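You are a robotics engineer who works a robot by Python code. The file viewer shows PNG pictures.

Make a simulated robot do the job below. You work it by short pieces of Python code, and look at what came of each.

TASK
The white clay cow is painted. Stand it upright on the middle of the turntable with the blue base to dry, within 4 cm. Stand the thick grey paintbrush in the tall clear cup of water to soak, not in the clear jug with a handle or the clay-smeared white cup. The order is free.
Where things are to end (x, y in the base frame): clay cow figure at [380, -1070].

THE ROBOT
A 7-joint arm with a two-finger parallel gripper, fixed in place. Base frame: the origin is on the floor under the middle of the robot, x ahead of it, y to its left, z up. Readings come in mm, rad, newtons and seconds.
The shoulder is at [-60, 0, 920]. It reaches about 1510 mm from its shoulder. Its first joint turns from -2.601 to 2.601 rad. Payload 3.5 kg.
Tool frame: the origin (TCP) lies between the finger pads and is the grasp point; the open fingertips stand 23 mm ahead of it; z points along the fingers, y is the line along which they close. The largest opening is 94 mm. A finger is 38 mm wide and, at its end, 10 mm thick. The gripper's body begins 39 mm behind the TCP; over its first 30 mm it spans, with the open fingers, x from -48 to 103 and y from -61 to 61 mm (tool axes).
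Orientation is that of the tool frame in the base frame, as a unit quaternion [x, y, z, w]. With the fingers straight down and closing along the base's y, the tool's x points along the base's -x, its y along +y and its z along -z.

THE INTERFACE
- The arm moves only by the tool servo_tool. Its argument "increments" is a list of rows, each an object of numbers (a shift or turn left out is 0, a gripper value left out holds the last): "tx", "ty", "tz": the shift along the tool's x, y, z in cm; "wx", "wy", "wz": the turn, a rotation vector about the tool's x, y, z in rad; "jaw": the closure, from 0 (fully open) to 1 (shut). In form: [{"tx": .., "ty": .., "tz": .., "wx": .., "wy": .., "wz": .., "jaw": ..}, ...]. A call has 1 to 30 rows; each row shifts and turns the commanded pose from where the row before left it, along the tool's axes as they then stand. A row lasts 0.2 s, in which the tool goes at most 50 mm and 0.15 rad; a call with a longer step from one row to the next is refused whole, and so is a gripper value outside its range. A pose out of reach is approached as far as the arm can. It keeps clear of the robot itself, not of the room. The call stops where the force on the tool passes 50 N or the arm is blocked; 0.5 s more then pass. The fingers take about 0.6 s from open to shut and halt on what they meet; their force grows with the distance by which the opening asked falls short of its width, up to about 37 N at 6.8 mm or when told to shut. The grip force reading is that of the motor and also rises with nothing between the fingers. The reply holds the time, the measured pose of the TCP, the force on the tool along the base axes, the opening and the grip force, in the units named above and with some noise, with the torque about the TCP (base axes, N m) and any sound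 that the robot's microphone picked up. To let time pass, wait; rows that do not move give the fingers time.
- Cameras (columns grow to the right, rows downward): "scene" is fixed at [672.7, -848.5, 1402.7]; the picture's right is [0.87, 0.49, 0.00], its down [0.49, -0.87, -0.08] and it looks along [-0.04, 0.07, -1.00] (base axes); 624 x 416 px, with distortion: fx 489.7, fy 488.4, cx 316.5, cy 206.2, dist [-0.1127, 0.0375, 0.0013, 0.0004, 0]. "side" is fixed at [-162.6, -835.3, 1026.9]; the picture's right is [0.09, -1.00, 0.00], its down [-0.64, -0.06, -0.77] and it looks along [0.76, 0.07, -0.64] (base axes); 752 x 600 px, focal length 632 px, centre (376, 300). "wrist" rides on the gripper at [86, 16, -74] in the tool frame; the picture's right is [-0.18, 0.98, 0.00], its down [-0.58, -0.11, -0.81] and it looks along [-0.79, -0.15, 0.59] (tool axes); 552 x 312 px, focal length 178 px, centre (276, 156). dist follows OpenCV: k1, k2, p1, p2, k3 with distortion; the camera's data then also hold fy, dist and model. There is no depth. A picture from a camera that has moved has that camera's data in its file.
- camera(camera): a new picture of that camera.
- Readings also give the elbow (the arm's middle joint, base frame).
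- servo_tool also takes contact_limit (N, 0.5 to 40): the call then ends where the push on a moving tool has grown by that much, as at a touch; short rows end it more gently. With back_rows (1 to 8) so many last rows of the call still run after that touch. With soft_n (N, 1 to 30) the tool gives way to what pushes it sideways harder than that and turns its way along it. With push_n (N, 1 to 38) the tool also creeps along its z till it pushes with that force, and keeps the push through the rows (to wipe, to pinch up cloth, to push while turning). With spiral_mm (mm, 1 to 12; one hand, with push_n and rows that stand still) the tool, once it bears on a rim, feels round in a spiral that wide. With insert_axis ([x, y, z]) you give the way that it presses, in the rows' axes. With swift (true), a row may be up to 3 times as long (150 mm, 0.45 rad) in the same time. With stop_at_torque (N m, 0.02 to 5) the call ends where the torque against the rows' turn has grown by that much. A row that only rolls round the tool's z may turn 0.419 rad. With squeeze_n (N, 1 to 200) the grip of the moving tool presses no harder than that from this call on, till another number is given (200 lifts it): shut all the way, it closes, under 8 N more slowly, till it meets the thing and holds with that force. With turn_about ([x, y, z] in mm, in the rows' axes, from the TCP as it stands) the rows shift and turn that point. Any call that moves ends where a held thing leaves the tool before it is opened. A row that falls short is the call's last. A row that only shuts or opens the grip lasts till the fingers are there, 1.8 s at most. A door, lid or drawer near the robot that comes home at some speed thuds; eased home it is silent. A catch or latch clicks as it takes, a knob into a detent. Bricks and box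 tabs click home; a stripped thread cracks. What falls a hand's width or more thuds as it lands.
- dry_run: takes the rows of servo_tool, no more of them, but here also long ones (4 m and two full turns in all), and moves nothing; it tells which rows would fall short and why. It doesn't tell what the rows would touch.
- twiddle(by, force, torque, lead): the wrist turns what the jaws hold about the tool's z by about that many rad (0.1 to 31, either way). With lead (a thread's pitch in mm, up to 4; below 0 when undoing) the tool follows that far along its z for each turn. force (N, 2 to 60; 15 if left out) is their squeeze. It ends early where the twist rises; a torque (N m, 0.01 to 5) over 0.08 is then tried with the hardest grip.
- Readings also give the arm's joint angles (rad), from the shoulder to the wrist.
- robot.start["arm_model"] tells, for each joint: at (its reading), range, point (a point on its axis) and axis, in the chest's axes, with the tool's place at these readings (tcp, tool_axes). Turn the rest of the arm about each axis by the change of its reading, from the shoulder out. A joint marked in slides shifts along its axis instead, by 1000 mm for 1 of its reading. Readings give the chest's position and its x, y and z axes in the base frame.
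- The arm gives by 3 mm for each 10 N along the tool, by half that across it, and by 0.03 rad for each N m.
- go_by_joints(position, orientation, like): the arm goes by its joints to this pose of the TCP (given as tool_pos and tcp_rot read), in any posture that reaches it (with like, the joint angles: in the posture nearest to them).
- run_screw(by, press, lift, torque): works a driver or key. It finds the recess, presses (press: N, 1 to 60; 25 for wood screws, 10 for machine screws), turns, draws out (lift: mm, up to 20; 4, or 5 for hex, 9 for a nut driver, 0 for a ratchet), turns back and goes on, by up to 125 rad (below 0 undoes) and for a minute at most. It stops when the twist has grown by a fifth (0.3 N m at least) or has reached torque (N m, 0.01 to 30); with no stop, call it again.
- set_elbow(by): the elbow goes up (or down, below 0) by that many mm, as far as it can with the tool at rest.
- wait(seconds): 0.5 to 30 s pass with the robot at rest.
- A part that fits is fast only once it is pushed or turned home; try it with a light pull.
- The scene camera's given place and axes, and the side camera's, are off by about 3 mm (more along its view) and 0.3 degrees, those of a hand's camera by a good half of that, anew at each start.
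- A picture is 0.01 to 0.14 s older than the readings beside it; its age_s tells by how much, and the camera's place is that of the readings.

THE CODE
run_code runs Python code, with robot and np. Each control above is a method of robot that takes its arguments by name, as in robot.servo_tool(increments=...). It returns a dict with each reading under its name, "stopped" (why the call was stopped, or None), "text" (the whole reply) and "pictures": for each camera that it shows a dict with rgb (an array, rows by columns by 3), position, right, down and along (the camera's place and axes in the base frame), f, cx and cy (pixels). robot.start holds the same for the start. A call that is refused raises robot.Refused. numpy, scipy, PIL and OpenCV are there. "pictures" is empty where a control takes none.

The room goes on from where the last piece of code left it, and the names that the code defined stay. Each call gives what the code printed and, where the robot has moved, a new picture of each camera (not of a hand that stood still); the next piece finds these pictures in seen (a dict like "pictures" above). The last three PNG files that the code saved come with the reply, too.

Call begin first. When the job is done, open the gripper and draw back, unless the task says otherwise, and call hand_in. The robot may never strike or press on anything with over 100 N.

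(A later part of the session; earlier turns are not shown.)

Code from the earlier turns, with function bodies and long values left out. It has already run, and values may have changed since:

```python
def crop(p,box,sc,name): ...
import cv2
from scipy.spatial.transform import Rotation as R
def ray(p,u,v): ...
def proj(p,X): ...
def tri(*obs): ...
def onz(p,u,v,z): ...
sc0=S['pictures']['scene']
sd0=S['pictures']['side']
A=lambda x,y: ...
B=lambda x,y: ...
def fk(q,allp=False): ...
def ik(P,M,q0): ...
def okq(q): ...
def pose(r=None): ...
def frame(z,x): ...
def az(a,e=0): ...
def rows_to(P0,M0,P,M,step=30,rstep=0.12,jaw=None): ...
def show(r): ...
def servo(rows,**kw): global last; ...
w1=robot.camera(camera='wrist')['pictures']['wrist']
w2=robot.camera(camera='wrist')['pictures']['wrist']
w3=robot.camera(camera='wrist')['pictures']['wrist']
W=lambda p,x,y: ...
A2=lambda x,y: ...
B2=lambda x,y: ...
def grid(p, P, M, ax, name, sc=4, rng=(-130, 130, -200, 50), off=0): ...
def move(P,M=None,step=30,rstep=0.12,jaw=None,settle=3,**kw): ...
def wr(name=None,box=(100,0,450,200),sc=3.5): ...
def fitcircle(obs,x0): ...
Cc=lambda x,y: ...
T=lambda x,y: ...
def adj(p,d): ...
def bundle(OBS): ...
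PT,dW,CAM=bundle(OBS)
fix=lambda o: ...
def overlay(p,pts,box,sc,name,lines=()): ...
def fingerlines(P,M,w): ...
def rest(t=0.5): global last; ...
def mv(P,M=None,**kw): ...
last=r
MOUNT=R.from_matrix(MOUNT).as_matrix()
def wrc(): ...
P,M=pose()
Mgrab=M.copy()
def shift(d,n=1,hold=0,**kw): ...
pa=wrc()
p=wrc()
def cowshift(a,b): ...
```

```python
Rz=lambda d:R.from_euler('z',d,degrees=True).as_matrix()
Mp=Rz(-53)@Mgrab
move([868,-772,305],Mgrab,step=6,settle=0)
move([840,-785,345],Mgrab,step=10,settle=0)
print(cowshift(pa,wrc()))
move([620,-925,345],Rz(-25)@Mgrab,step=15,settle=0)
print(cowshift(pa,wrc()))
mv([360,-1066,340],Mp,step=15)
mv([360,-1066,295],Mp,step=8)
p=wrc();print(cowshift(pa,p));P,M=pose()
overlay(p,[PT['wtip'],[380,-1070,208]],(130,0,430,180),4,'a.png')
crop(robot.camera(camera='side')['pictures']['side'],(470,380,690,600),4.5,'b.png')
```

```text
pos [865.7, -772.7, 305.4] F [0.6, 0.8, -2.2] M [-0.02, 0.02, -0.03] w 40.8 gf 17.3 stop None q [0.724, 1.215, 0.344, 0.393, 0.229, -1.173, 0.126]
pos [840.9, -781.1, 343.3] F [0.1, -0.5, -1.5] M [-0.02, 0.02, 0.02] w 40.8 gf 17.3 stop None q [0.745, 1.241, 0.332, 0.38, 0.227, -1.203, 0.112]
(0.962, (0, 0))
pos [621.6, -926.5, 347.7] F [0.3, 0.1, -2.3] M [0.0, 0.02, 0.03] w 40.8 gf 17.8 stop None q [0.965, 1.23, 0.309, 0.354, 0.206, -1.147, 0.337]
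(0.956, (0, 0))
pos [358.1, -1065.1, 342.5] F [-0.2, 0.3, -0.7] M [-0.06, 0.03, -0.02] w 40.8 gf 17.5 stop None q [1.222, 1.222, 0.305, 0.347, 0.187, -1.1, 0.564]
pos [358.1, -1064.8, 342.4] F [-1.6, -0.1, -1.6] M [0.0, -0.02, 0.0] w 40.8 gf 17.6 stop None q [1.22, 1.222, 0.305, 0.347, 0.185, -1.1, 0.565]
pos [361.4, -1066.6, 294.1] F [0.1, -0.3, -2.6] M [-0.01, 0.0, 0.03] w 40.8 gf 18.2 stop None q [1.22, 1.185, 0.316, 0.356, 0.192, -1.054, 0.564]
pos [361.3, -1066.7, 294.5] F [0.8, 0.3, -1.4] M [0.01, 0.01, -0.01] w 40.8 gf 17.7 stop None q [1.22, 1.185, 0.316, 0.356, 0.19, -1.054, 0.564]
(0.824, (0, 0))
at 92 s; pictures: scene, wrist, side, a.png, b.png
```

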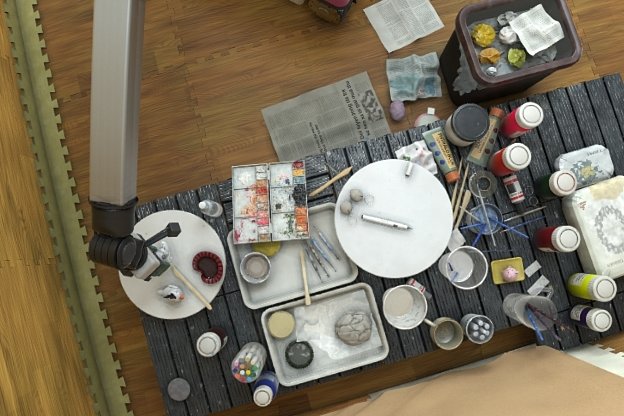

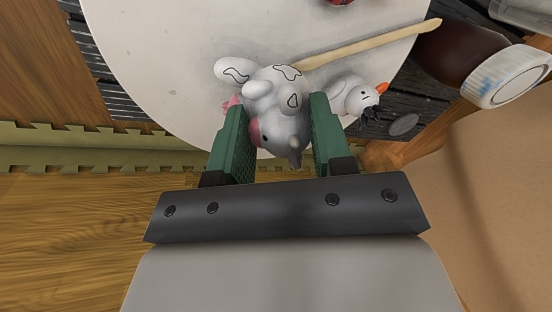

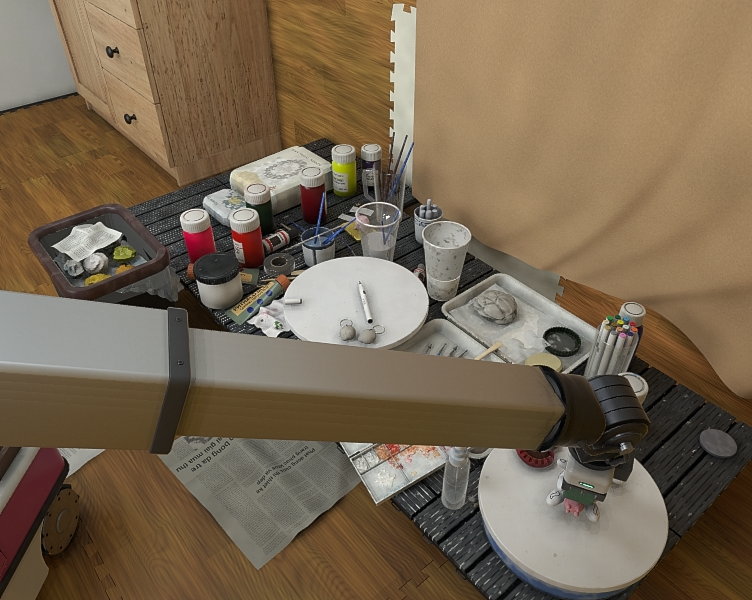

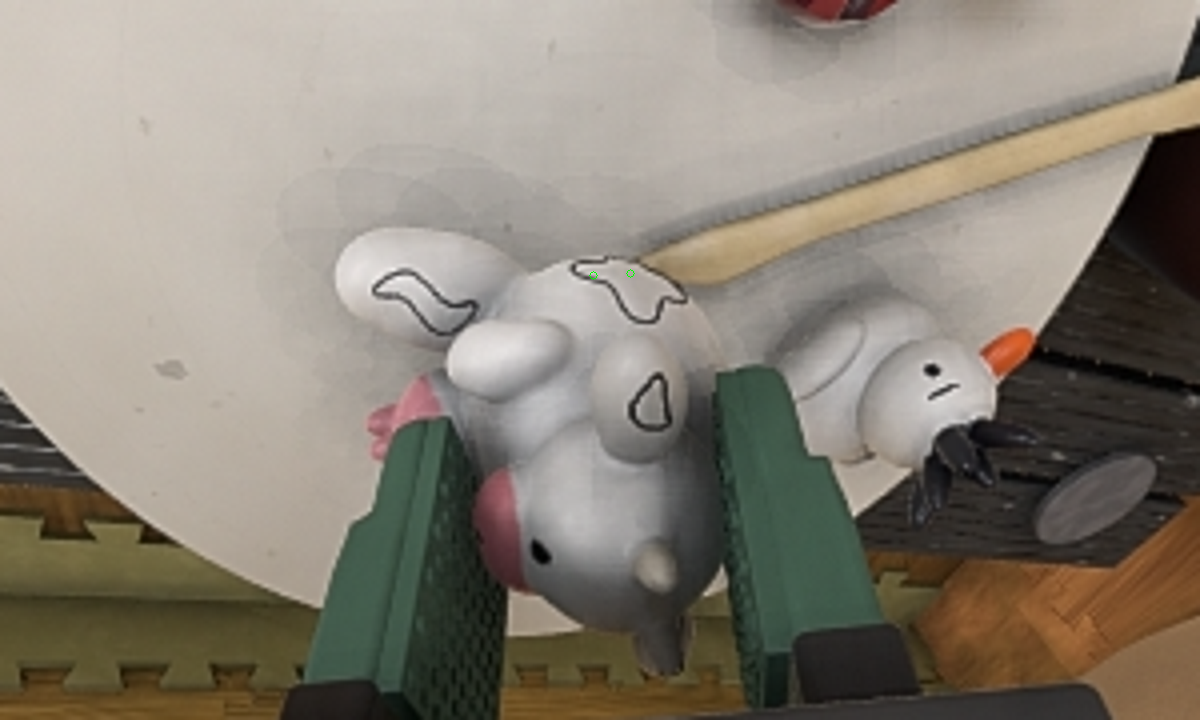

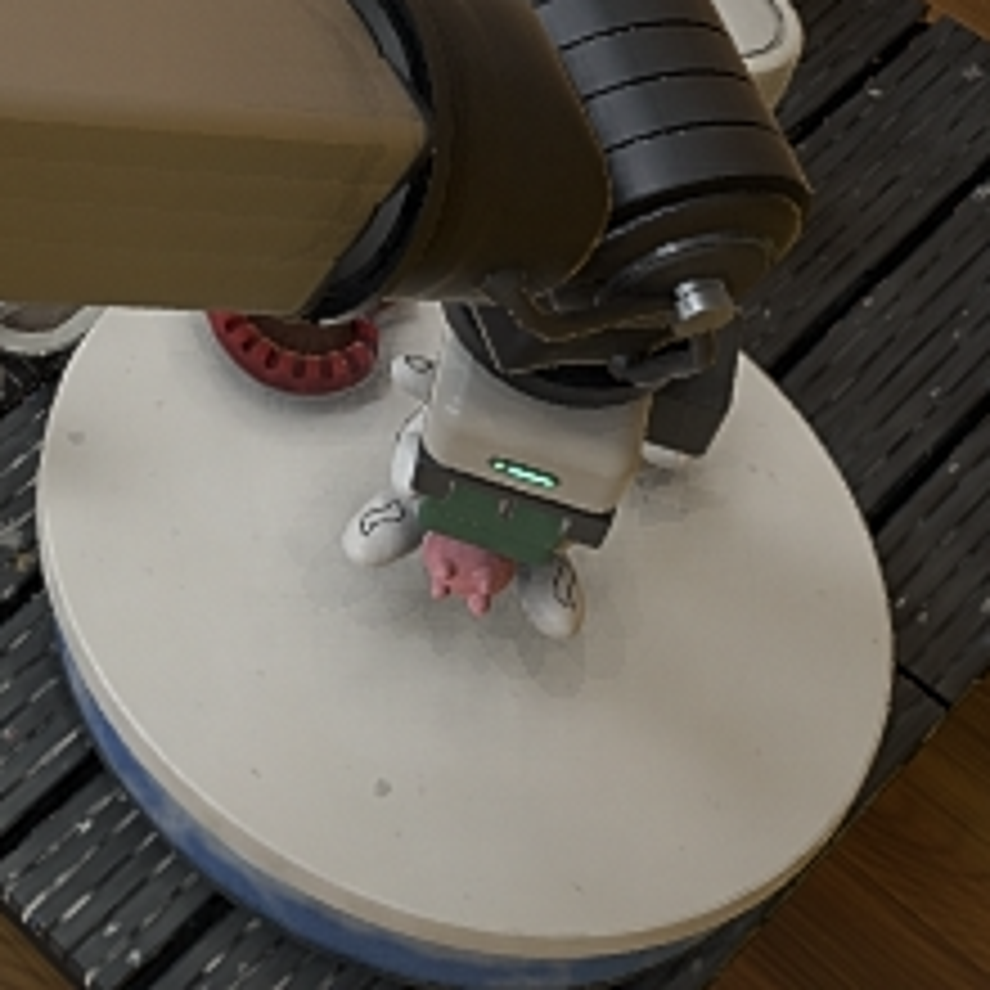

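```python
Mp2=Mp@R.from_rotvec([-np.radians(1.5),0,0]).as_matrix()
mv([355.5,-1065,278],Mp2,step=6)
r=shift([0,0,-24],24,contact_limit=2.5);print(r['text'])
rest(1)
p=wrc();print(cowshift(pa,p));P,M=pose()
overlay(p,[PT['wtip'],[380,-1070,208]],(130,0,430,180),4,'a.png')
crop(robot.camera(camera='scene')['pictures']['scene'],(105,195,245,335),7,'b.png')
```

```text
pos [353.6, -1064.9, 278.3] F [-0.6, -0.5, -2.5] M [-0.02, -0.03, 0.0] w 40.8 gf 17.8 stop None q [1.227, 1.169, 0.316, 0.356, 0.222, -1.031, 0.531]
pos [353.6, -1064.7, 278.2] F [0.3, -0.2, -1.3] M [0.03, -0.02, 0.03] w 40.8 gf 17.8 stop None q [1.227, 1.169, 0.316, 0.356, 0.222, -1.033, 0.531]
clock: 96.7
tool_pos: [354.4, -1065.3, 267.4]
tcp_rot: [0.796, 0.593, 0.071, 0.097]
contact_force: [-0.2, -0.1, -1.0]
moment: [0.0, -0.03, 0.02]
grip_width: 40.8
grip_force: 17.4
joint angles: [1.229, 1.164, 0.318, 0.36, 0.223, -1.026, 0.529]
elbow: [282.6, -964.9, 479.0]
joints allow a turn about the tool's z of: [2.443, -3.491]
chest position: [-60.8, -1.3, 920.0]
chest axes: [[1.0, 0.0, 0.0005], [0.0, 1.0, 0.0016], [-0.0005, -0.0016, 1.0]]
stopped in row 11: the force on the tool changed by as much as was asked; the commanded pose now lies on the row's line, as far along as the tool got
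pos [354.4, -1065.3, 267.4] F [-0.2, -0.1, -1.0] M [0.0, -0.03, 0.02] w 40.8 gf 17.4 stop stopped in row 11: the force on the tool changed by as much as was asked; the commanded pose now lies on the row's line, as far along as the tool got q [1.229, 1.164, 0.318, 0.36, 0.223, -1.026, 0.529]
clock: 96.7
tool_pos: [354.4, -1065.3, 267.4]
tcp_rot: [0.796, 0.593, 0.071, 0.097]
contact_force: [-0.2, -0.1, -1.0]
moment: [0.0, -0.03, 0.02]
grip_width: 40.8
grip_force: 17.4
joint angles: [1.229, 1.164, 0.318, 0.36, 0.223, -1.026, 0.529]
elbow: [282.6, -964.9, 479.0]
joints allow a turn about the tool's z of: [2.443, -3.491]
chest position: [-60.8, -1.3, 920.0]
chest axes: [[1.0, 0.0, 0.0005], [0.0, 1.0, 0.0016], [-0.0005, -0.0016, 1.0]]
stopped in row 11: the force on the tool changed by as much as was asked; the commanded pose now lies on the row's line, as far along as the tool got
pos [354.4, -1065.3, 267.4] F [0.6, -0.4, -1.3] M [-0.04, 0.0, 0.0] w 40.8 gf 17.9 stop None q [1.229, 1.164, 0.318, 0.358, 0.223, -1.026, 0.529]
(0.855, (0, 0))
at 98 s; pictures: scene, wrist, side, a.png, b.png
```

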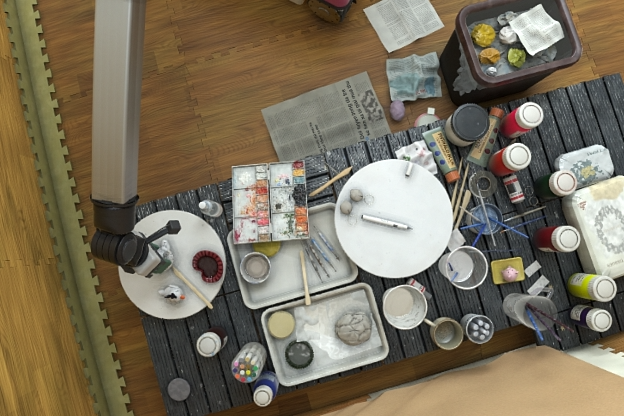

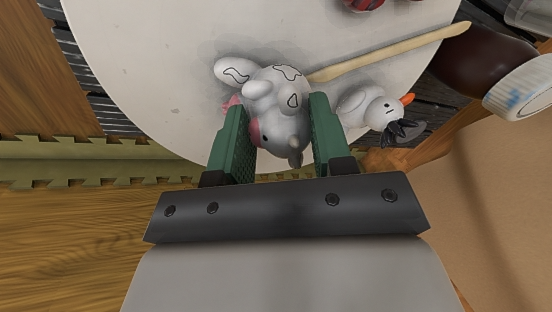

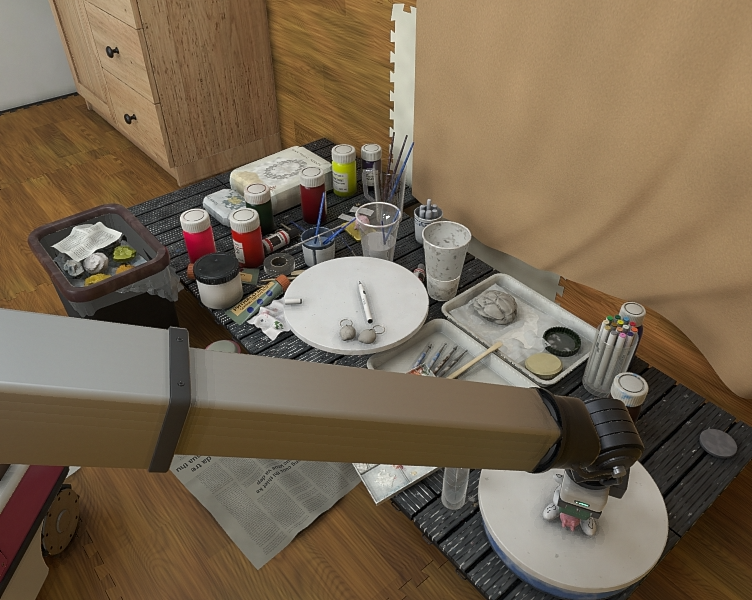

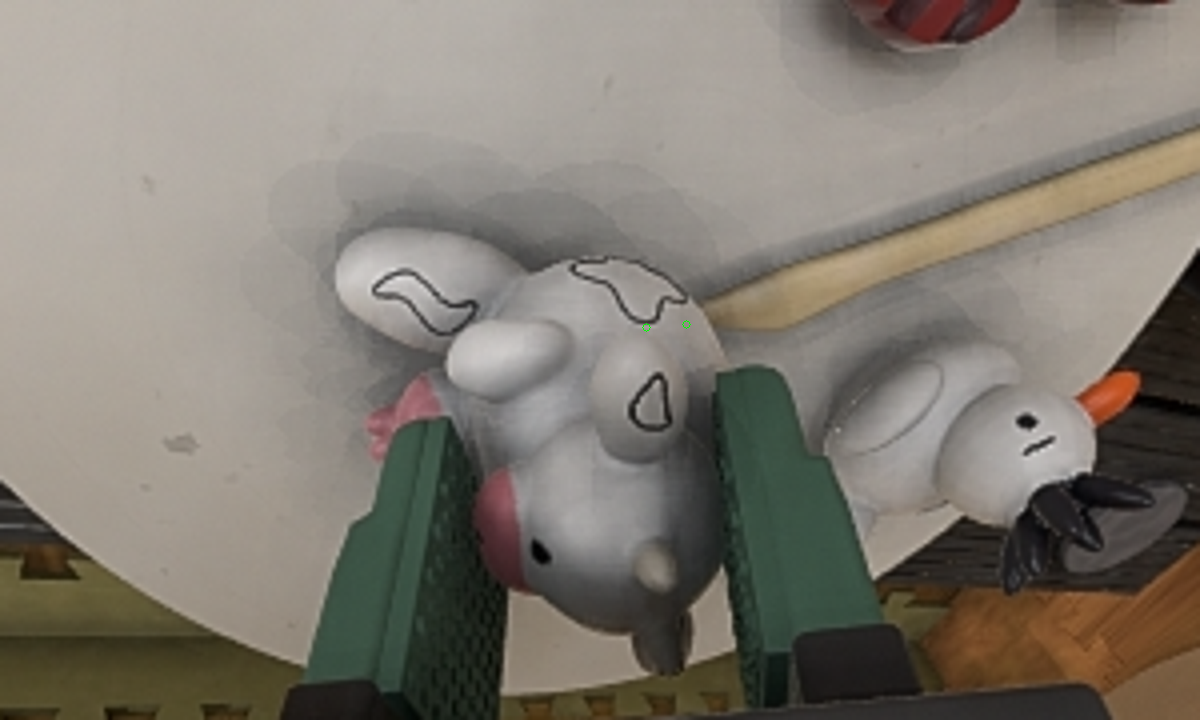

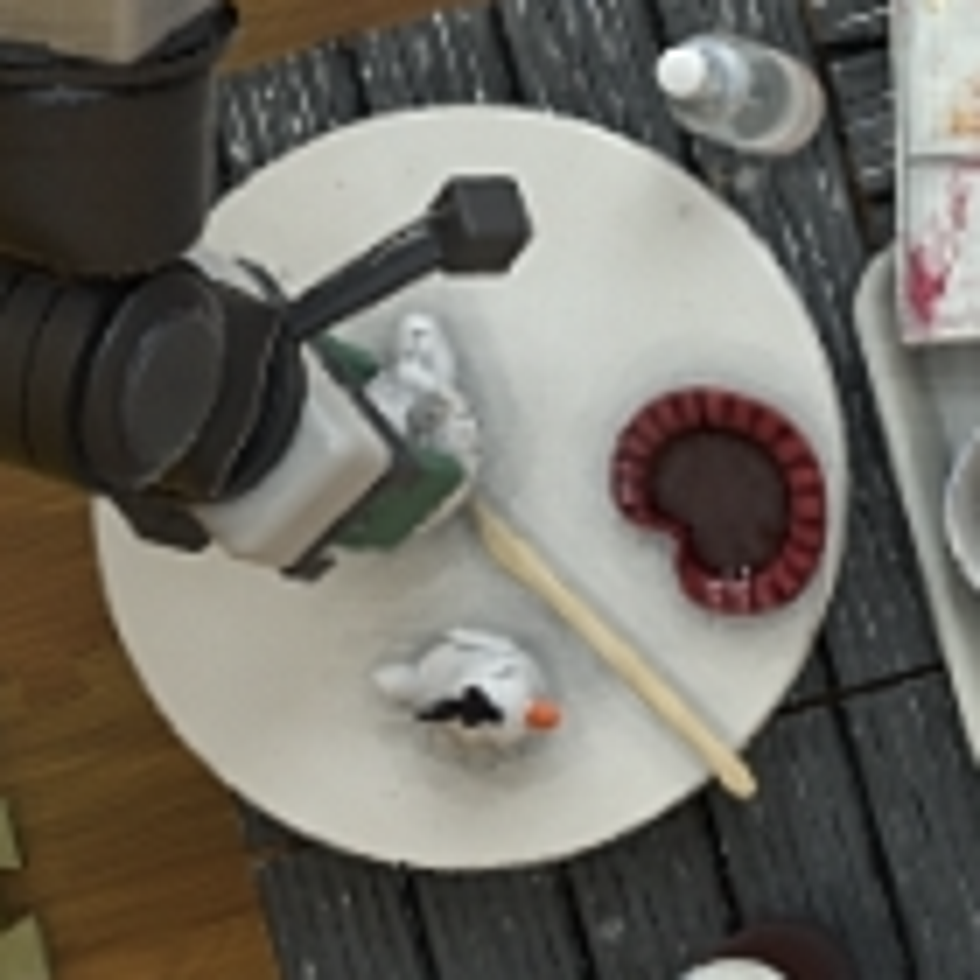

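```python
shift([0,0,-0.7],1,2);rest(1)
servo([dict(jaw=0.62),dict(jaw=0.58),dict(jaw=0.55),dict(jaw=0.52),dict(jaw=0.48),dict(jaw=0.42),dict(jaw=0.35),dict(tx=0.),dict(tx=0.)])
rest(1)
p=wrc();overlay(p,[],(130,0,430,180),4,'a.png')
```

```text
pos [354.5, -1065.3, 267.4] F [-0.3, -0.1, -0.1] M [-0.03, -0.01, 0.0] w 40.8 gf 17.6 stop None q [1.229, 1.164, 0.318, 0.358, 0.223, -1.026, 0.529]
pos [354.5, -1065.3, 267.4] F [-0.2, 0.3, -0.7] M [-0.04, -0.02, -0.02] w 40.8 gf 17.4 stop None q [1.229, 1.164, 0.318, 0.358, 0.223, -1.026, 0.529]
pos [354.5, -1065.1, 267.1] F [0.0, 0.2, 0.3] M [-0.01, -0.01, 0.03] w 61.8 gf 0.0 stop None q [1.227, 1.164, 0.318, 0.36, 0.218, -1.028, 0.532]
pos [354.5, -1065.1, 267.1] F [-0.4, -0.2, 0.0] M [-0.03, -0.02, 0.0] w 61.8 gf 0.1 stop None q [1.227, 1.164, 0.318, 0.36, 0.218, -1.026, 0.532]
at 103 s; pictures: scene, wrist, side, a.png
```

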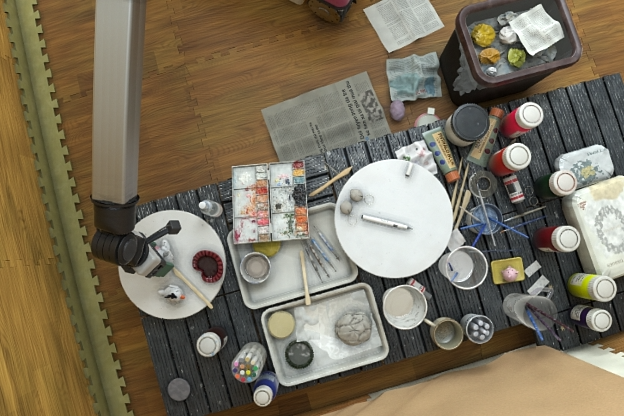

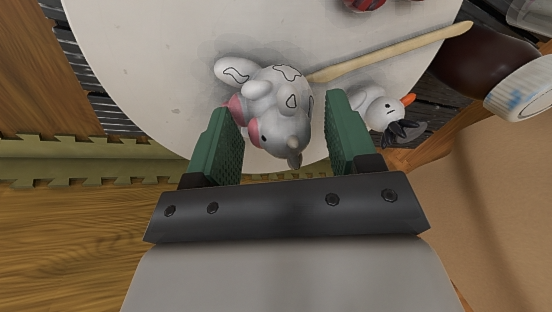

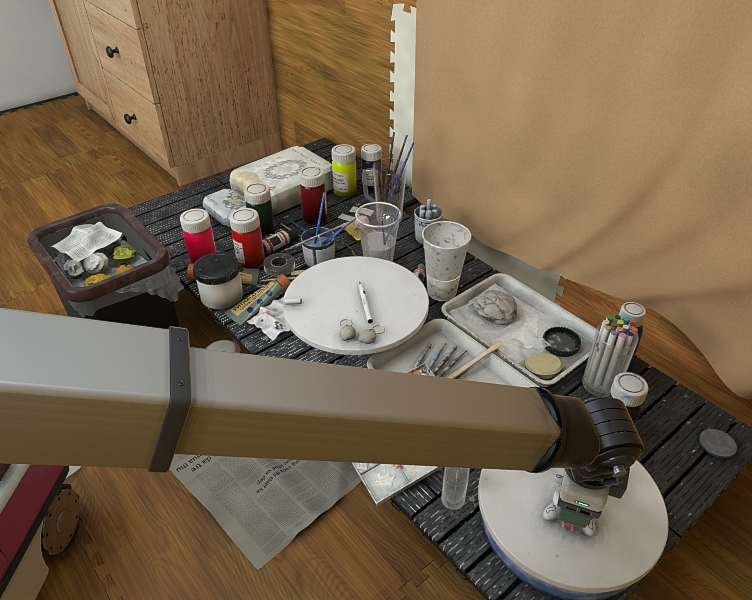

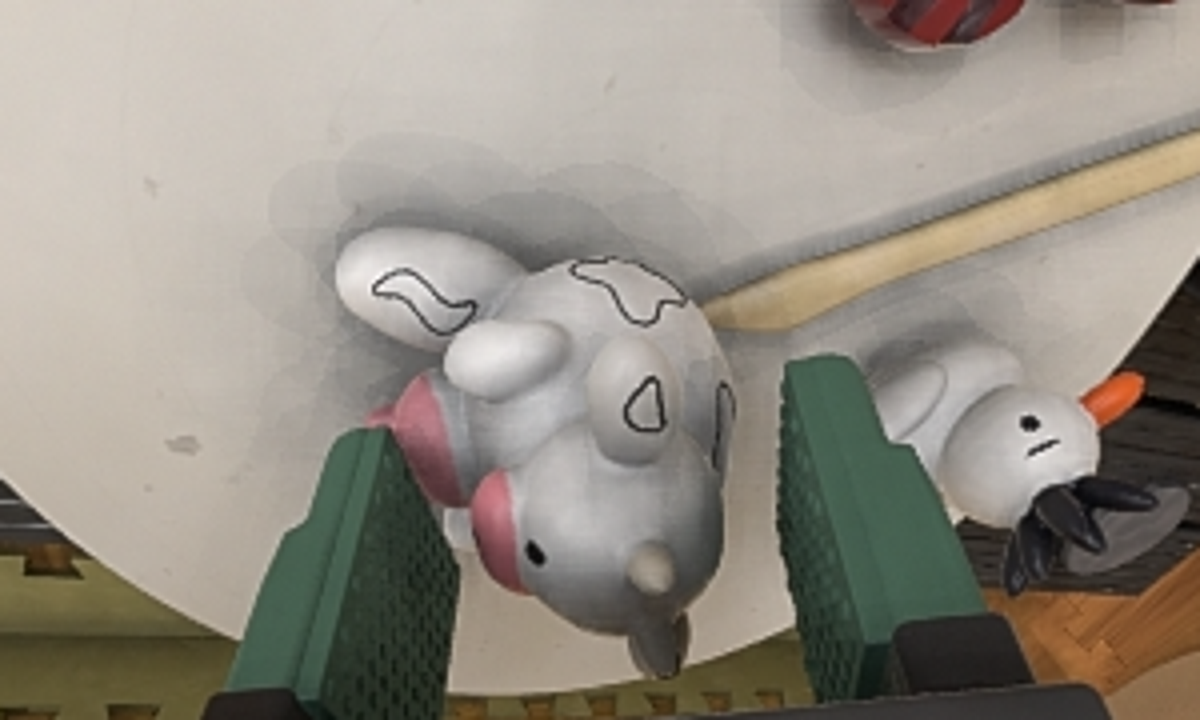

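```python
servo([dict(tz=-0.8)]*8)
rest()
mv([400,-1000,450],step=25)
mv([700,-620,480],frame([0,0,-1],az(180)),step=40)
s1=robot.camera(camera='scene')['pictures']['scene'];d1=robot.camera(camera='side')['pictures']['side']
s1c=dict(CAM[id(sc0)],rgb=s1['rgb']);d1c=dict(CAM[id(sd0)],rgb=d1['rgb'])
circ=lambda c,r,n=36:[np.array(c)+r*az(360*i/n) for i in range(n)]
overlay(s1c,circ([380,-1070,211],40)+[[380,-1070,211]],(105,195,245,335),7,'a.png')
overlay(d1c,circ([380,-1070,211],40)+[[380,-1070,211]],(470,400,690,600),4.5,'b.png')
```

```text
pos [340.1, -1060.1, 331.8] F [0.5, 0.2, -0.1] M [-0.01, 0.0, 0.03] w 61.8 gf 0.0 stop None q [1.237, 1.21, 0.302, 0.342, 0.213, -1.075, 0.532]
pos [340.2, -1060.4, 331.6] F [0.3, 0.7, 0.2] M [0.01, -0.03, 0.02] w 61.8 gf 0.1 stop None q [1.237, 1.21, 0.302, 0.342, 0.213, -1.073, 0.532]
pos [399.4, -1000.3, 448.9] F [0.6, -0.1, 1.0] M [0.03, -0.01, -0.01] w 61.8 gf 0.0 stop None q [1.168, 1.297, 0.269, 0.307, 0.194, -1.147, 0.625]
pos [399.5, -1000.3, 448.9] F [-0.1, -0.6, -0.2] M [0.01, 0.0, 0.01] w 61.8 gf 0.0 stop None q [1.168, 1.297, 0.269, 0.307, 0.194, -1.147, 0.625]
pos [700.7, -621.2, 478.9] F [0.5, -0.1, 0.4] M [-0.02, 0.0, -0.01] w 61.8 gf 0.0 stop None q [0.684, 1.304, 0.222, 0.255, 0.002, -1.304, -0.688]
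pos [700.6, -621.4, 478.9] F [-0.6, 0.6, 0.5] M [-0.01, -0.03, 0.01] w 61.8 gf 0.2 stop None q [0.686, 1.304, 0.222, 0.255, 0.003, -1.304, -0.688]
at 112 s; pictures: scene, wrist, side, a.png, b.png
```

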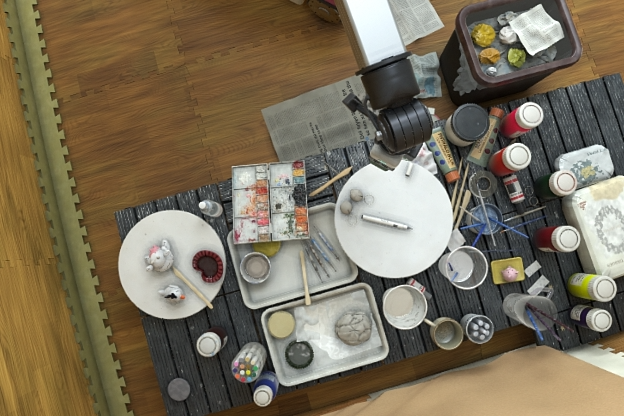

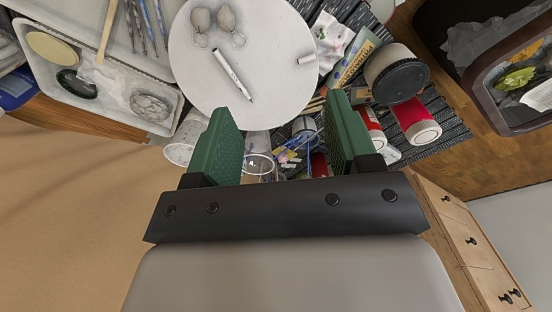

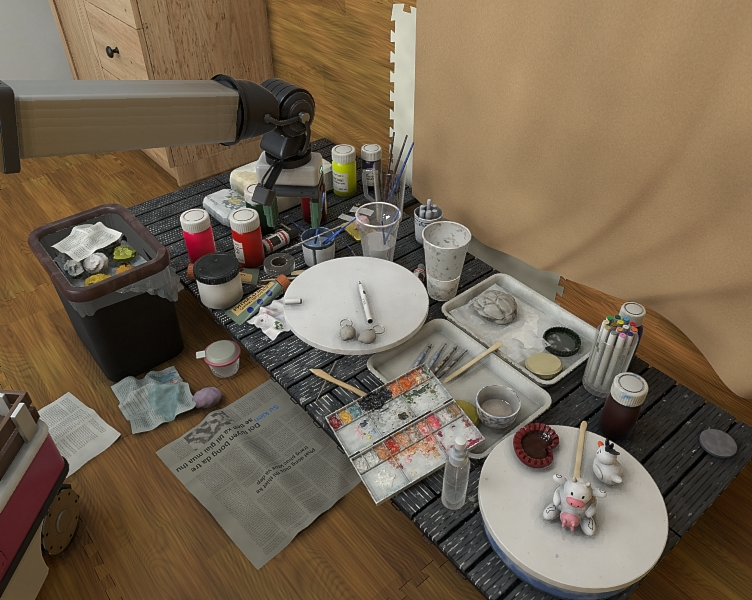

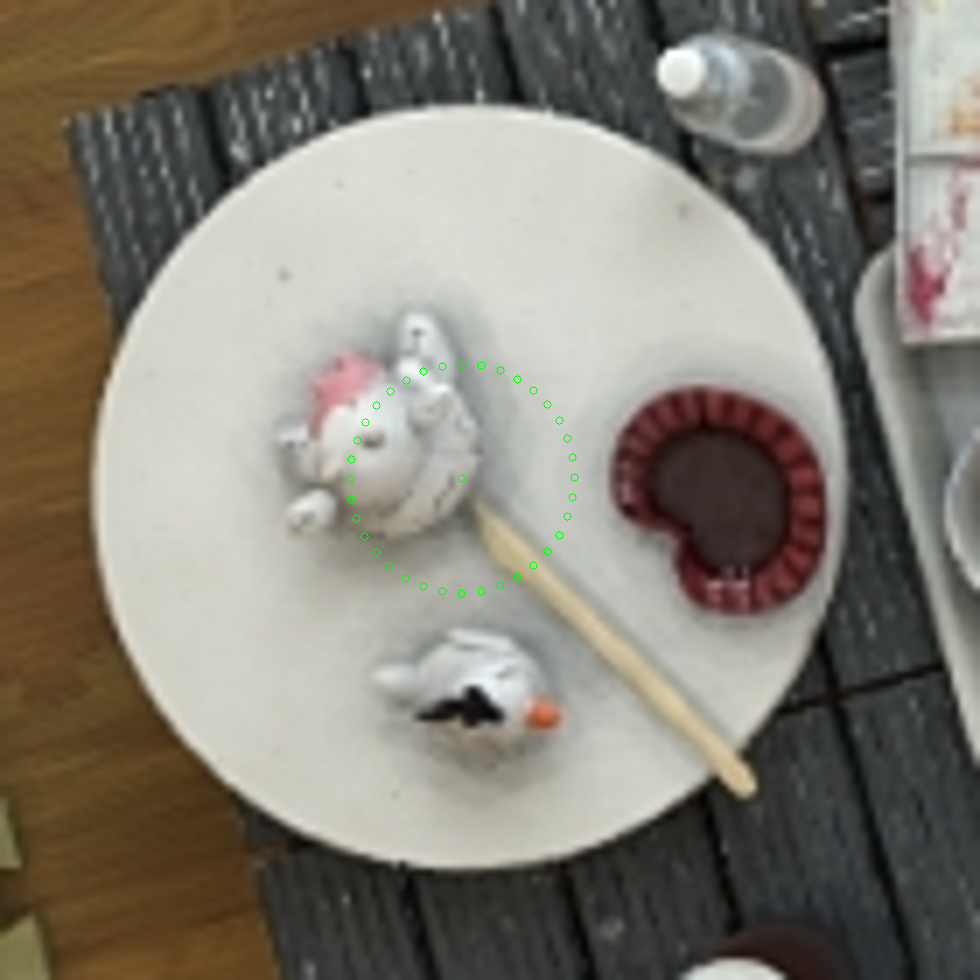

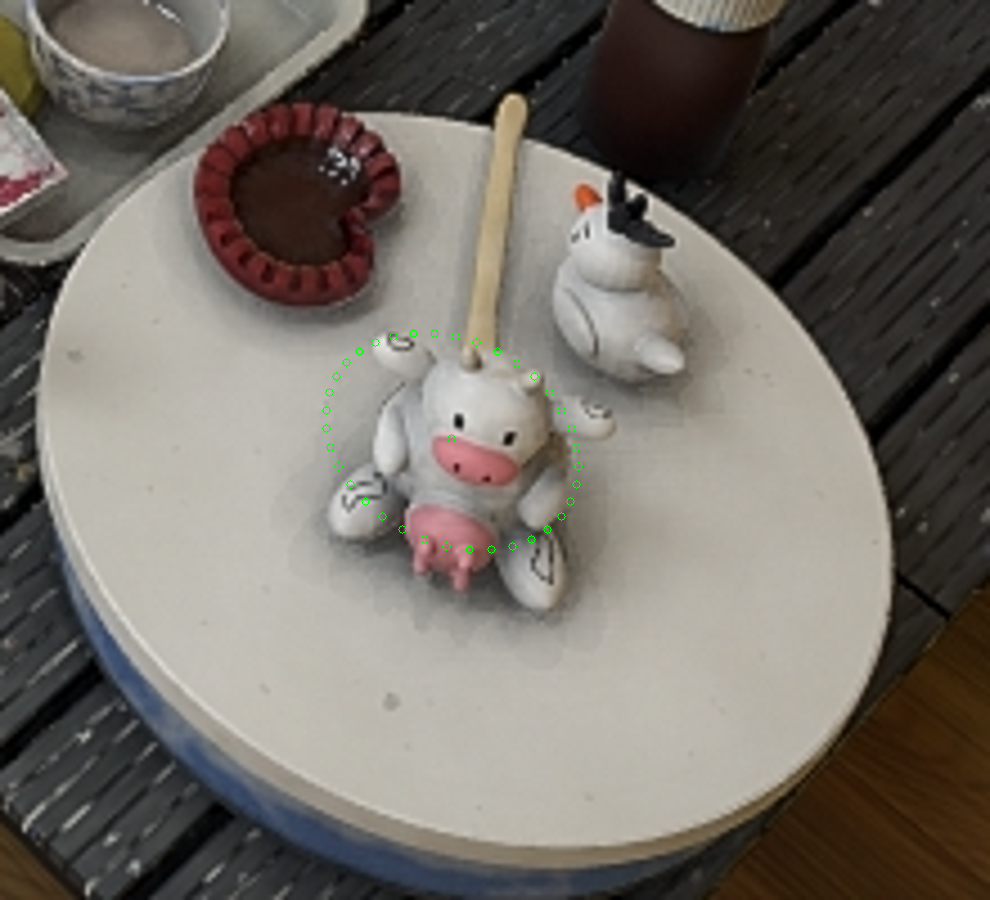

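```python
W3a=lambda x,y:(w3,30+x/5-.5,y/5-.5)
W3c=lambda x,y:(w3,230+x/8-.5,20+y/8-.5)
W2b=lambda x,y:(w2,230+x/8-.5,40+y/8-.5)
bc,e=fitcircle([fix(o) for o in [W3c(229,560),W3c(290,690),W3c(420,733),W3c(600,675),W3c(661,530),W3c(560,368),W3c(440,335),W2b(451,680),W2b(380,780),W2b(250,805),W2b(100,755),W2b(240,517),W2b(400,580),B2(372,470),B2(490,380),B2(636,470),B2(480,540),A2(380,428),A2(502,550),A2(390,675)]],[1005,-595,215,36]);print('blue cup',bc,e)
cc,e=fitcircle([fix(o) for o in [W3a(305,350),W3a(430,255),W3a(640,318),W3a(820,440),W3a(700,677),W3a(500,608),W3a(360,490),B(433,430),B(530,372),B(632,425),B(530,480),A2(215,770),A2(380,940),A2(215,1108),A2(52,940)]],[999,-730,289,45]);print('clear cup',cc,e)
T3=lambda *o:tri(*[fix(x) for x in o])
for n,o in [('tan low',[W(w1,600,243),W3c(392,450),B2(527,520),A2(325,565)]),('b1 low',[W(w1,603,260),W(w2,553,413),W3c(385,478),A2(360,592)]),('b2 low',[W(w1,610,270),W(w2,560,421),W3c(390,515),B2(548,508)]),('b3 low',[W(w1,650,243),W2b(320,598),A2(392,545),B2(482,505)]),
 ('dred lid',[(sc0,567,238.5),B(232,238)]),('green lid',[(sc0,564,183),(sd0,257.5,190)]),('red lid',[(sc0,517.5,156),(sd0,244,215)]),('pink lid',[(sc0,530,115),(sd0,194,215)]),('yellow lid',[(sc0,604,289),B(377,133)]),('black jar',[(sc0,470,121),(sd0,217,266)]),
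 ('jug rim',[A(965,868),B(585,222)]),('water',[A2(160,930),B(530,548)]),('jb1',[A(1000,990),B(690,103)]),('jb2',[A(1080,992),B(661,70)]),('white',[A(382,842),B(840,517)]),('tape',[A2(345,272),W2b(572,140),W3c(940,290)])]:
    X,e=T3(*o);PT[n]=X;print(n,X,e)
ub=PT['g_end']-PT['g_tip'];Lb=np.linalg.norm(ub);ub/=Lb;vb=np.cross([0,0,1],ub);vb/=np.linalg.norm(vb);print(Lb,ub.round(3).tolist())
loc=lambda X:np.array([(X-PT['g_end'])@ub,(X-PT['g_end'])@vb,X[2]])
for k in ['tan','tan low','b1','b1 low','b2','b2 low','b3','b3 low','c1','c2','dred lid','jug rim','jb1']: print(k,loc(PT[k]))
print(loc(bc[:3]),loc(cc[:3]))
```

```text
blue cup [1004.8 -596.3  215.5   38.5] 2.5734824615018255
clear cup [ 994.3 -733.8  289.7   47.8] 1.767030439126458
tan low [ 997.5 -604.   197.7] [1.9, 1.9, 1.3, 1.1]
b1 low [1008.6 -606.2  191.1] [0.9, 1.2, 2.9, 3.5]
b2 low [1011.7 -605.4  193.9] [0.9, 0.2, 2.2, 1.5]
b3 low [1013.5 -586.9  190.6] [1.1, 0.9, 0.9, 1.3]
dred lid [1177.4 -557.5  281.5] [0.4, 0.4]
green lid [1119.4 -437.   260.9] [0.1, 0.1]
red lid [ 983.9 -441.4  277.3] [0.4, 0.4]
pink lid [ 964.2 -338.   283.6] [1.8, 1.8]
yellow lid [1316.1 -617.5  275.7] [0.4, 0.4]
black jar [ 852.  -409.6  235.2] [1.7, 1.7]
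jug rim [1178.9 -748.   299. ] [1.9, 1.9]
water [ 999.7 -732.1  214.3] [0.7, 0.7]
jb1 [1192.8 -798.5  362.3] [0.0, 0.0]
jb2 [1228.2 -781.2  363. ] [0.5, 0.5]
white [ 909.6 -880.9  302.6] [0.1, 0.1]
tape [ 968.2 -508.4  162.4] [1.9, 0.7, 1.3]
174.4684821578644 [0.704, -0.711, -0.005]
tan [-117.8  -76.4  281.2]
tan low [-68.8 -10.2 197.7]
b1 [-68.4 -89.5 280.6]
b1 low [-59.4  -3.9 191.1]
b2 [-21.2 -77.6 284.1]
b2 low [-57.8  -1.1 193.9]
b3 [ -5.3  60.5 279.8]
b3 low [-69.7  13.2 190.6]
c1 [  -1.2 -144.8  301.3]
c2 [  35.5 -154.3  318.7]
dred lid [ 24.3 150.3 281.5]
jug rim [160.7  17.3 299. ]
jb1 [206.   -8.3 362.3]
[-69.2   0.4 215.5] [  20.6 -103.9  289.7]
at 112 s; pictures: none, as the robot has not moved
```

```python
def seg(a,b,r,n=40): return [(a+(b-a)*t,r) for t in np.linspace(0,1,n)]
def ring(c,r,rr,n=90): return [(np.array(c)+r*az(360*i/n),rr) for i in range(n)]
OB={'tan':seg(PT['tan low'],PT['tan'],3),'b1':seg(PT['b1 low'],PT['b1'],3),'b2':seg(PT['b2 low'],PT['b2'],3),'b3':seg(PT['b3 low'],PT['b3'],2.5),
 'c1':seg(np.array([1020,-748,155.]),PT['c1'],3),'c2':seg(np.array([1023,-730,155.]),PT['c2'],3),
 'blue':sum([ring([bc[0],bc[1],z],bc[3],1) for z in (215.5,208,200,190)],[]),
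 'clear':sum([ring([cc[0],cc[1],z],cc[3]-(290-z)*17/140,2) for z in range(290,150,-10)],[]),
 'dred':ring(PT['dred lid'],28,1),'red':ring(PT['red lid'],28,1),'green':ring(PT['green lid'],28,1),'jug':ring(PT['jug rim'],48,2),'jb':seg(np.array([1180,-745,200.]),PT['jb1'],3),'white':ring(PT['white'],50,2)}
OBA={k:(np.array([p for p,r in v]),np.array([r for p,r in v])) for k,v in OB.items()}
def boxes(w):
    return {'f+':([-19.5,w/2,-39],[19.5,w/2+14.5,2]),'f-':([-19.5,-w/2-14.5,-39],[19.5,-w/2,2]),'t+':([-19.5,w/2,2],[19.5,w/2+11.5,23]),'t-':([-19.5,-w/2-11.5,2],[19.5,-w/2,23]),
     'body':([-27,-48,-110],[27,48,-39]),'box':([-48,-30,-84],[-26,30,-44]),'cam':([78,0,-102],[114,36,-62]),'brk':([26,0,-110],[90,30,-80]),'neck':([-36,-36,-140],[36,36,-100])}
def clear(P,M,w,top=5):
    out=[]
    for k,(X,r) in OBA.items():
        Y=(X-P)@M
        for b,(lo,hi) in boxes(w).items():
            d=np.linalg.norm(np.maximum(0,np.maximum(np.array(lo)-Y,Y-np.array(hi))),axis=1)-r;out.append((round(float(d.min()),1),k,b))
        out.append((round(float((np.linalg.norm(Y-[0,0,-172],axis=1)-63-r).min()),1),k,'wrist'))
    return sorted(out)[:top]
uh=np.array([ub[0],ub[1],0]);uh/=np.linalg.norm(uh);Z=np.array([0,0,1.])
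def gpose(u0,d,al,ga):
    al,ga=np.radians([al,ga]);z=np.sin(al)*uh+np.cos(al)*(-np.cos(ga)*Z+np.sin(ga)*vb);M=frame(z,uh)
    return PT['g_end']+u0*uh-d*M[:,2],M
SH=np.array([-60.1,-0.3,919.3])
for al in (15,18,22,26):
  for ga in (0,3,6):
    for u0,d in [(-6,16),(-4,16)]:
        P,M=gpose(u0,d,al,ga);print(al,ga,u0,d,round(np.linalg.norm(P-172*M[:,2]-SH)),clear(P,M,18,4))
```

```text
15 0 -6 16 1339 [(5.0, 'blue', 't-'), (5.1, 'blue', 't+'), (5.3, 'b3', 'body'), (9.0, 'clear', 'body')]
15 0 -4 16 1341 [(5.0, 'b3', 'body'), (6.8, 'blue', 't-'), (7.0, 'blue', 't+'), (8.4, 'clear', 'body')]
15 3 -6 16 1337 [(5.0, 'blue', 't+'), (5.2, 'blue', 't-'), (5.6, 'b2', 'body'), (5.6, 'clear', 'body')]
15 3 -4 16 1339 [(5.0, 'clear', 'body'), (5.2, 'b2', 'body'), (6.8, 'blue', 't+'), (7.0, 'blue', 't-')]
15 6 -6 16 1335 [(2.0, 'b2', 'body'), (2.2, 'clear', 'body'), (4.9, 'blue', 't+'), (5.3, 'blue', 't-')]
15 6 -4 16 1337 [(1.5, 'clear', 'body'), (1.6, 'b2', 'body'), (6.7, 'blue', 't+'), (7.1, 'blue', 't-')]
18 0 -6 16 1332 [(4.8, 'blue', 't-'), (4.9, 'blue', 't+'), (5.5, 'b3', 'body'), (8.6, 'b2', 'body')]
18 0 -4 16 1334 [(5.2, 'b3', 'body'), (6.6, 'blue', 't-'), (6.7, 'blue', 't+'), (8.2, 'b2', 'body')]
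18 3 -6 16 1330 [(4.7, 'blue', 't+'), (4.9, 'blue', 't-'), (5.1, 'b2', 'body'), (7.0, 'clear', 'body')]
18 3 -4 16 1332 [(4.7, 'b2', 'body'), (6.3, 'clear', 'body'), (6.5, 'blue', 't+'), (6.7, 'blue', 't-')]
18 6 -6 16 1328 [(1.6, 'b2', 'body'), (3.8, 'clear', 'body'), (4.6, 'blue', 't+'), (5.1, 'blue', 't-')]
18 6 -4 16 1330 [(1.2, 'b2', 'body'), (3.0, 'clear', 'body'), (6.4, 'blue', 't+'), (6.9, 'blue', 't-')]
22 0 -6 16 1323 [(4.3, 'blue', 't-'), (4.5, 'blue', 't+'), (6.0, 'b3', 'body'), (7.4, 'blue', 'f-')]
22 0 -4 16 1325 [(5.5, 'b3', 'body'), (6.1, 'blue', 't-'), (6.2, 'blue', 't+'), (7.6, 'b2', 'body')]
22 3 -6 16 1321 [(4.3, 'blue', 't+'), (4.5, 'blue', 't-'), (4.7, 'b2', 'body'), (7.0, 'blue', 'f+')]
22 3 -4 16 1322 [(4.2, 'b2', 'body'), (6.0, 'blue', 't+'), (6.3, 'blue', 't-'), (7.9, 'blue', 'f+')]
22 6 -6 16 1319 [(1.3, 'b2', 'body'), (4.1, 'blue', 't+'), (4.7, 'blue', 't-'), (6.3, 'clear', 'body')]
22 6 -4 16 1321 [(0.9, 'b2', 'body'), (5.5, 'clear', 'body'), (5.9, 'blue', 't+'), (6.4, 'blue', 't-')]
26 0 -6 16 1315 [(3.7, 'blue', 't-'), (4.0, 'blue', 't+'), (5.8, 'blue', 'f-'), (5.9, 'blue', 'f+')]
26 0 -4 16 1316 [(5.5, 'blue', 't-'), (5.6, 'blue', 't+'), (6.0, 'b3', 'body'), (6.6, 'blue', 'f-')]
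26 3 -6 16 1312 [(3.7, 'blue', 't+'), (4.0, 'blue', 't-'), (4.5, 'b2', 'body'), (5.4, 'blue', 'f+')]
26 3 -4 16 1314 [(3.8, 'b2', 'body'), (5.4, 'blue', 't+'), (5.7, 'blue', 't-'), (6.4, 'blue', 'f+')]
26 6 -6 16 1310 [(1.1, 'b2', 'body'), (3.5, 'blue', 't+'), (4.2, 'blue', 't-'), (4.9, 'blue', 'f+')]
26 6 -4 16 1312 [(0.6, 'b2', 'body'), (5.3, 'blue', 't+'), (5.9, 'blue', 't-'), (6.0, 'blue', 'f+')]
at 112 s; pictures: none, as the robot has not moved
```

```python
Pg,Mg=gpose(-5,16,18,1)
print(Pg)
for h in (0,10,20,30,45,60,80):
    print(h,'vert',clear(Pg+h*Z,Mg,18,2),'axial',clear(Pg-h*Mg[:,2],Mg,18,2))
qg=ik(Pg,Mg,[0.5,1.2,0.38,0.38,-0.1,-0.9,-2.7]);print(qg.round(2).tolist(),okq(qg))
def ppose(head,phi,ztcp,side=12,tipr=-18):
    f=az(head);M=frame(az(head,-phi),Z)
    tip_t=Mg.T@(PT['g_tip']-Pg);P=np.array([cc[0],cc[1],0])+side*az(head+90)+tipr*f-M@tip_t;P[2]=ztcp
    return P,M,P+M@tip_t,P+M@(Mg.T@(PT['g_end']-Pg))
for head in (-50,-60):
  for phi in (5,10):
    for zt in (335,342):
        P,M,tip,end=ppose(head,phi,zt);q=ik(P,M,[0.5,1.2,0.35,0.35,-2.2,-0.5,-0.9])
        t=(290-tip[2])/(end[2]-tip[2]);rr=np.linalg.norm((tip+t*(end-tip)-cc[:3])[:2])
        print(head,phi,zt,P,'tip',tip,'r@rim',round(rr),clear(P,M,10,3),q.round(2).tolist(),okq(q))
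mv([760,-620,520],frame([0,0,-1],az(315)),step=30,rstep=0.14) if False else None
mv([780,-620,500],frame([0,0,-1],az(250)),step=30,rstep=0.14)
mv([900,-610,470],frame([0,0,-1],uh),step=30,rstep=0.14,jaw=0.0)
mv(Pg+[0,0,200],Mg,step=25)
```

```text
[1046.1 -638.9  233.1]
0 vert [(5.7, 'blue', 't+'), (5.7, 'blue', 't-')] axial [(5.7, 'blue', 't+'), (5.7, 'blue', 't-')]
10 vert [(7.9, 'clear', 'body'), (8.7, 'blue', 't+')] axial [(5.7, 'blue', 't+'), (5.7, 'blue', 't-')]
20 vert [(10.4, 'clear', 'body'), (13.0, 'blue', 't+')] axial [(8.7, 'blue', 't+'), (8.9, 'blue', 't-')]
30 vert [(17.7, 'clear', 'body'), (19.1, 'b3', 'f-')] axial [(14.0, 'b2', 't+'), (15.1, 'b3', 't-')]
45 vert [(21.3, 'b3', 't-'), (25.4, 'b2', 't+')] axial [(17.4, 'b2', 't+'), (18.6, 'b3', 't-')]
60 vert [(26.2, 'b3', 't-'), (31.7, 'b2', 't+')] axial [(25.7, 'b2', 't+'), (27.2, 'b3', 't-')]
80 vert [(34.4, 'clear', 't+'), (35.9, 'b3', 't-')] axial [(37.7, 'clear', 't+'), (39.3, 'b3', 't-')]
[0.51, 1.17, 0.4, 0.4, -0.09, -0.86, -2.82] True
-50 5 335 [1024.7 -751.4  335. ] tip [ 991.9 -712.3  178. ] r@rim 33 [(-0.3, 'clear', 'box'), (3.0, 'tan', 'wrist'), (6.4, 'b2', 'box')] [0.57, 1.11, 0.37, 0.37, -2.42, -0.47, -0.64] True
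-50 5 342 [1024.7 -751.4  342. ] tip [ 991.9 -712.3  185. ] r@rim 30 [(6.6, 'clear', 'box'), (10.0, 'tan', 'wrist'), (13.4, 'b2', 'box')] [0.57, 1.12, 0.37, 0.37, -2.41, -0.47, -0.64] True
-50 10 335 [1033.4 -761.8  335. ] tip [ 991.9 -712.3  183. ] r@rim 41 [(5.7, 'clear', 'box'), (14.8, 'b2', 'box'), (15.6, 'c1', 'body')] [0.57, 1.13, 0.38, 0.38, -2.27, -0.39, -0.78] True
-50 10 342 [1033.4 -761.8  342. ] tip [ 991.9 -712.3  190. ] r@rim 38 [(11.6, 'clear', 'box'), (17.6, 'c2', 'body'), (21.1, 'c1', 'box')] [0.57, 1.13, 0.38, 0.38, -2.26, -0.39, -0.79] True
-60 5 335 [1021.2 -756.5  335. ] tip [ 995.6 -712.2  178. ] r@rim 33 [(-0.2, 'clear', 'box'), (5.9, 'tan', 'wrist'), (6.7, 'b2', 'box')] [0.55, 1.12, 0.38, 0.38, -2.14, -0.6, -0.86] True
-60 5 342 [1021.2 -756.5  342. ] tip [ 995.6 -712.2  185. ] r@rim 30 [(6.6, 'clear', 'box'), (12.6, 'tan', 'wrist'), (13.6, 'b2', 'box')] [0.55, 1.12, 0.38, 0.38, -2.13, -0.6, -0.87] True
-60 10 335 [1027.9 -768.1  335. ] tip [ 995.6 -712.2  183. ] r@rim 41 [(5.7, 'clear', 'box'), (15.4, 'b2', 'box'), (15.5, 'c1', 'body')] [0.55, 1.13, 0.38, 0.38, -2.0, -0.54, -0.99] True
-60 10 342 [1027.9 -768.1  342. ] tip [ 995.6 -712.2  190. ] r@rim 38 [(11.6, 'clear', 'box'), (21.8, 'c1', 'body'), (22.3, 'b2', 'box')] [0.55, 1.14, 0.38, 0.38, -1.99, -0.54, -1.0] True
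pos [779.3, -619.2, 500.7] F [0.4, -0.5, 0.4] M [-0.04, 0.0, -0.02] w 61.8 gf 0.1 stop None q [0.635, 1.339, 0.25, 0.281, -0.002, -1.34, -1.859]
pos [779.1, -619.0, 500.6] F [0.4, 0.0, 0.4] M [0.0, 0.03, -0.04] w 61.8 gf 0.1 stop None q [0.635, 1.339, 0.25, 0.281, -0.002, -1.34, -1.855]
pos [900.6, -609.6, 469.7] F [0.0, 0.3, -0.2] M [0.02, -0.02, 0.0] w 94.1 gf 0.1 stop None q [0.565, 1.332, 0.3, 0.332, -0.003, -1.333, -2.923]
pos [901.0, -609.3, 469.6] F [0.6, 0.6, -0.5] M [0.01, 0.01, 0.03] w 94.1 gf 0.1 stop None q [0.564, 1.332, 0.3, 0.332, -0.002, -1.332, -2.92]
pos [1047.4, -639.6, 435.5] F [0.2, 0.2, 0.3] M [-0.02, 0.01, 0.0] w 94.1 gf 0.1 stop None q [0.513, 1.316, 0.349, 0.379, -0.084, -1.014, -2.831]
pos [1047.2, -639.3, 435.6] F [-0.1, 0.2, 0.8] M [-0.04, -0.01, 0.04] w 94.1 gf 0.1 stop None q [0.515, 1.316, 0.349, 0.379, -0.082, -1.014, -2.831]
at 120 s; pictures: scene, wrist, side
```

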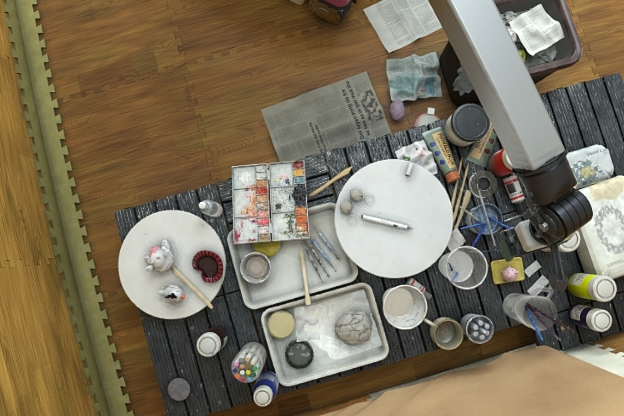

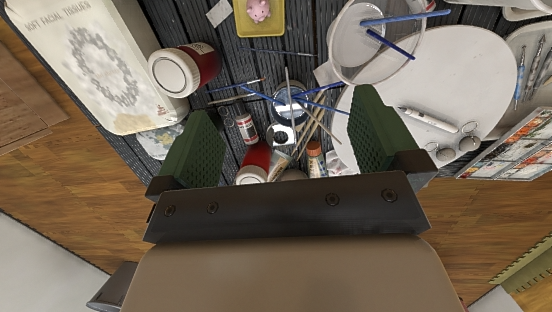

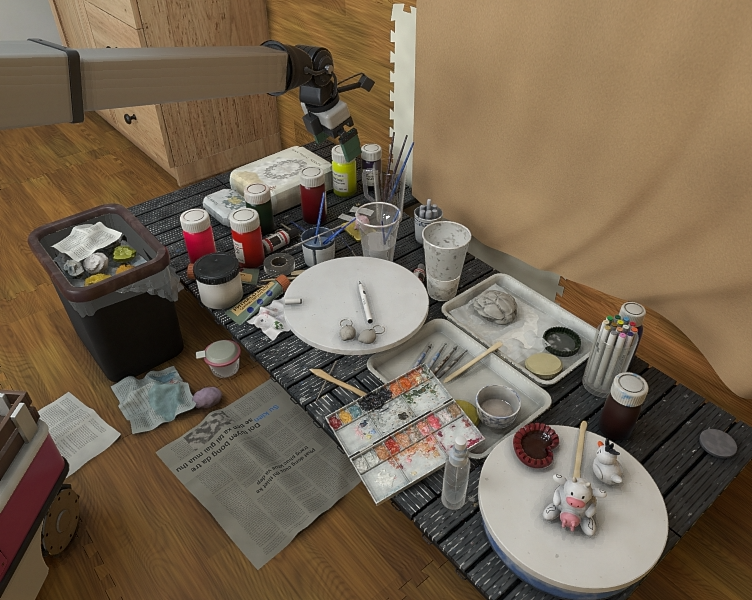

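```python
def model_lines():
    return [(PT['g_end'],PT['g_tip'])]
def look(name,box=(180,20,400,190),sc=5.5):
    p=wrc();P,M=pose();rg=ring(bc[:3],bc[3],0,24)
    overlay(p,[PT[k] for k in ['g_end','g_ferr','b1','b2','b3','tan','c1','c2']]+[x for x,_ in rg],box,sc,name,fingerlines(P,M,last['grip_width']));return p
mv(Pg+[0,0,110],Mg,step=15,jaw=0.79)
k1=look('a.png')
mv(Pg+[0,0,55],Mg,step=10)
k2=look('b.png')
crop(robot.camera(camera='side')['pictures']['side'],(275,150,415,280),7,'c.png')
```

```text
pos [1045.5, -637.0, 343.8] F [-0.2, -0.2, 0.7] M [-0.04, -0.03, -0.03] w 48.9 gf 0.1 stop None q [0.513, 1.246, 0.361, 0.389, -0.079, -0.939, -2.824]
pos [1045.4, -637.4, 343.4] F [-0.4, 0.2, -0.2] M [0.0, -0.05, -0.02] w 34.2 gf 0.1 stop None q [0.515, 1.246, 0.361, 0.389, -0.077, -0.939, -2.826]
pos [1045.3, -639.4, 288.4] F [-0.3, -0.4, 0.5] M [0.01, 0.04, -0.02] w 20.2 gf 0.2 stop None q [0.515, 1.206, 0.372, 0.4, -0.089, -0.899, -2.819]
pos [1045.3, -639.4, 288.7] F [0.2, -1.0, -0.7] M [0.0, 0.01, -0.03] w 20.2 gf 0.1 stop None q [0.515, 1.208, 0.372, 0.4, -0.089, -0.901, -2.819]
at 125 s; pictures: scene, wrist, side, a.png, b.png, c.png
```

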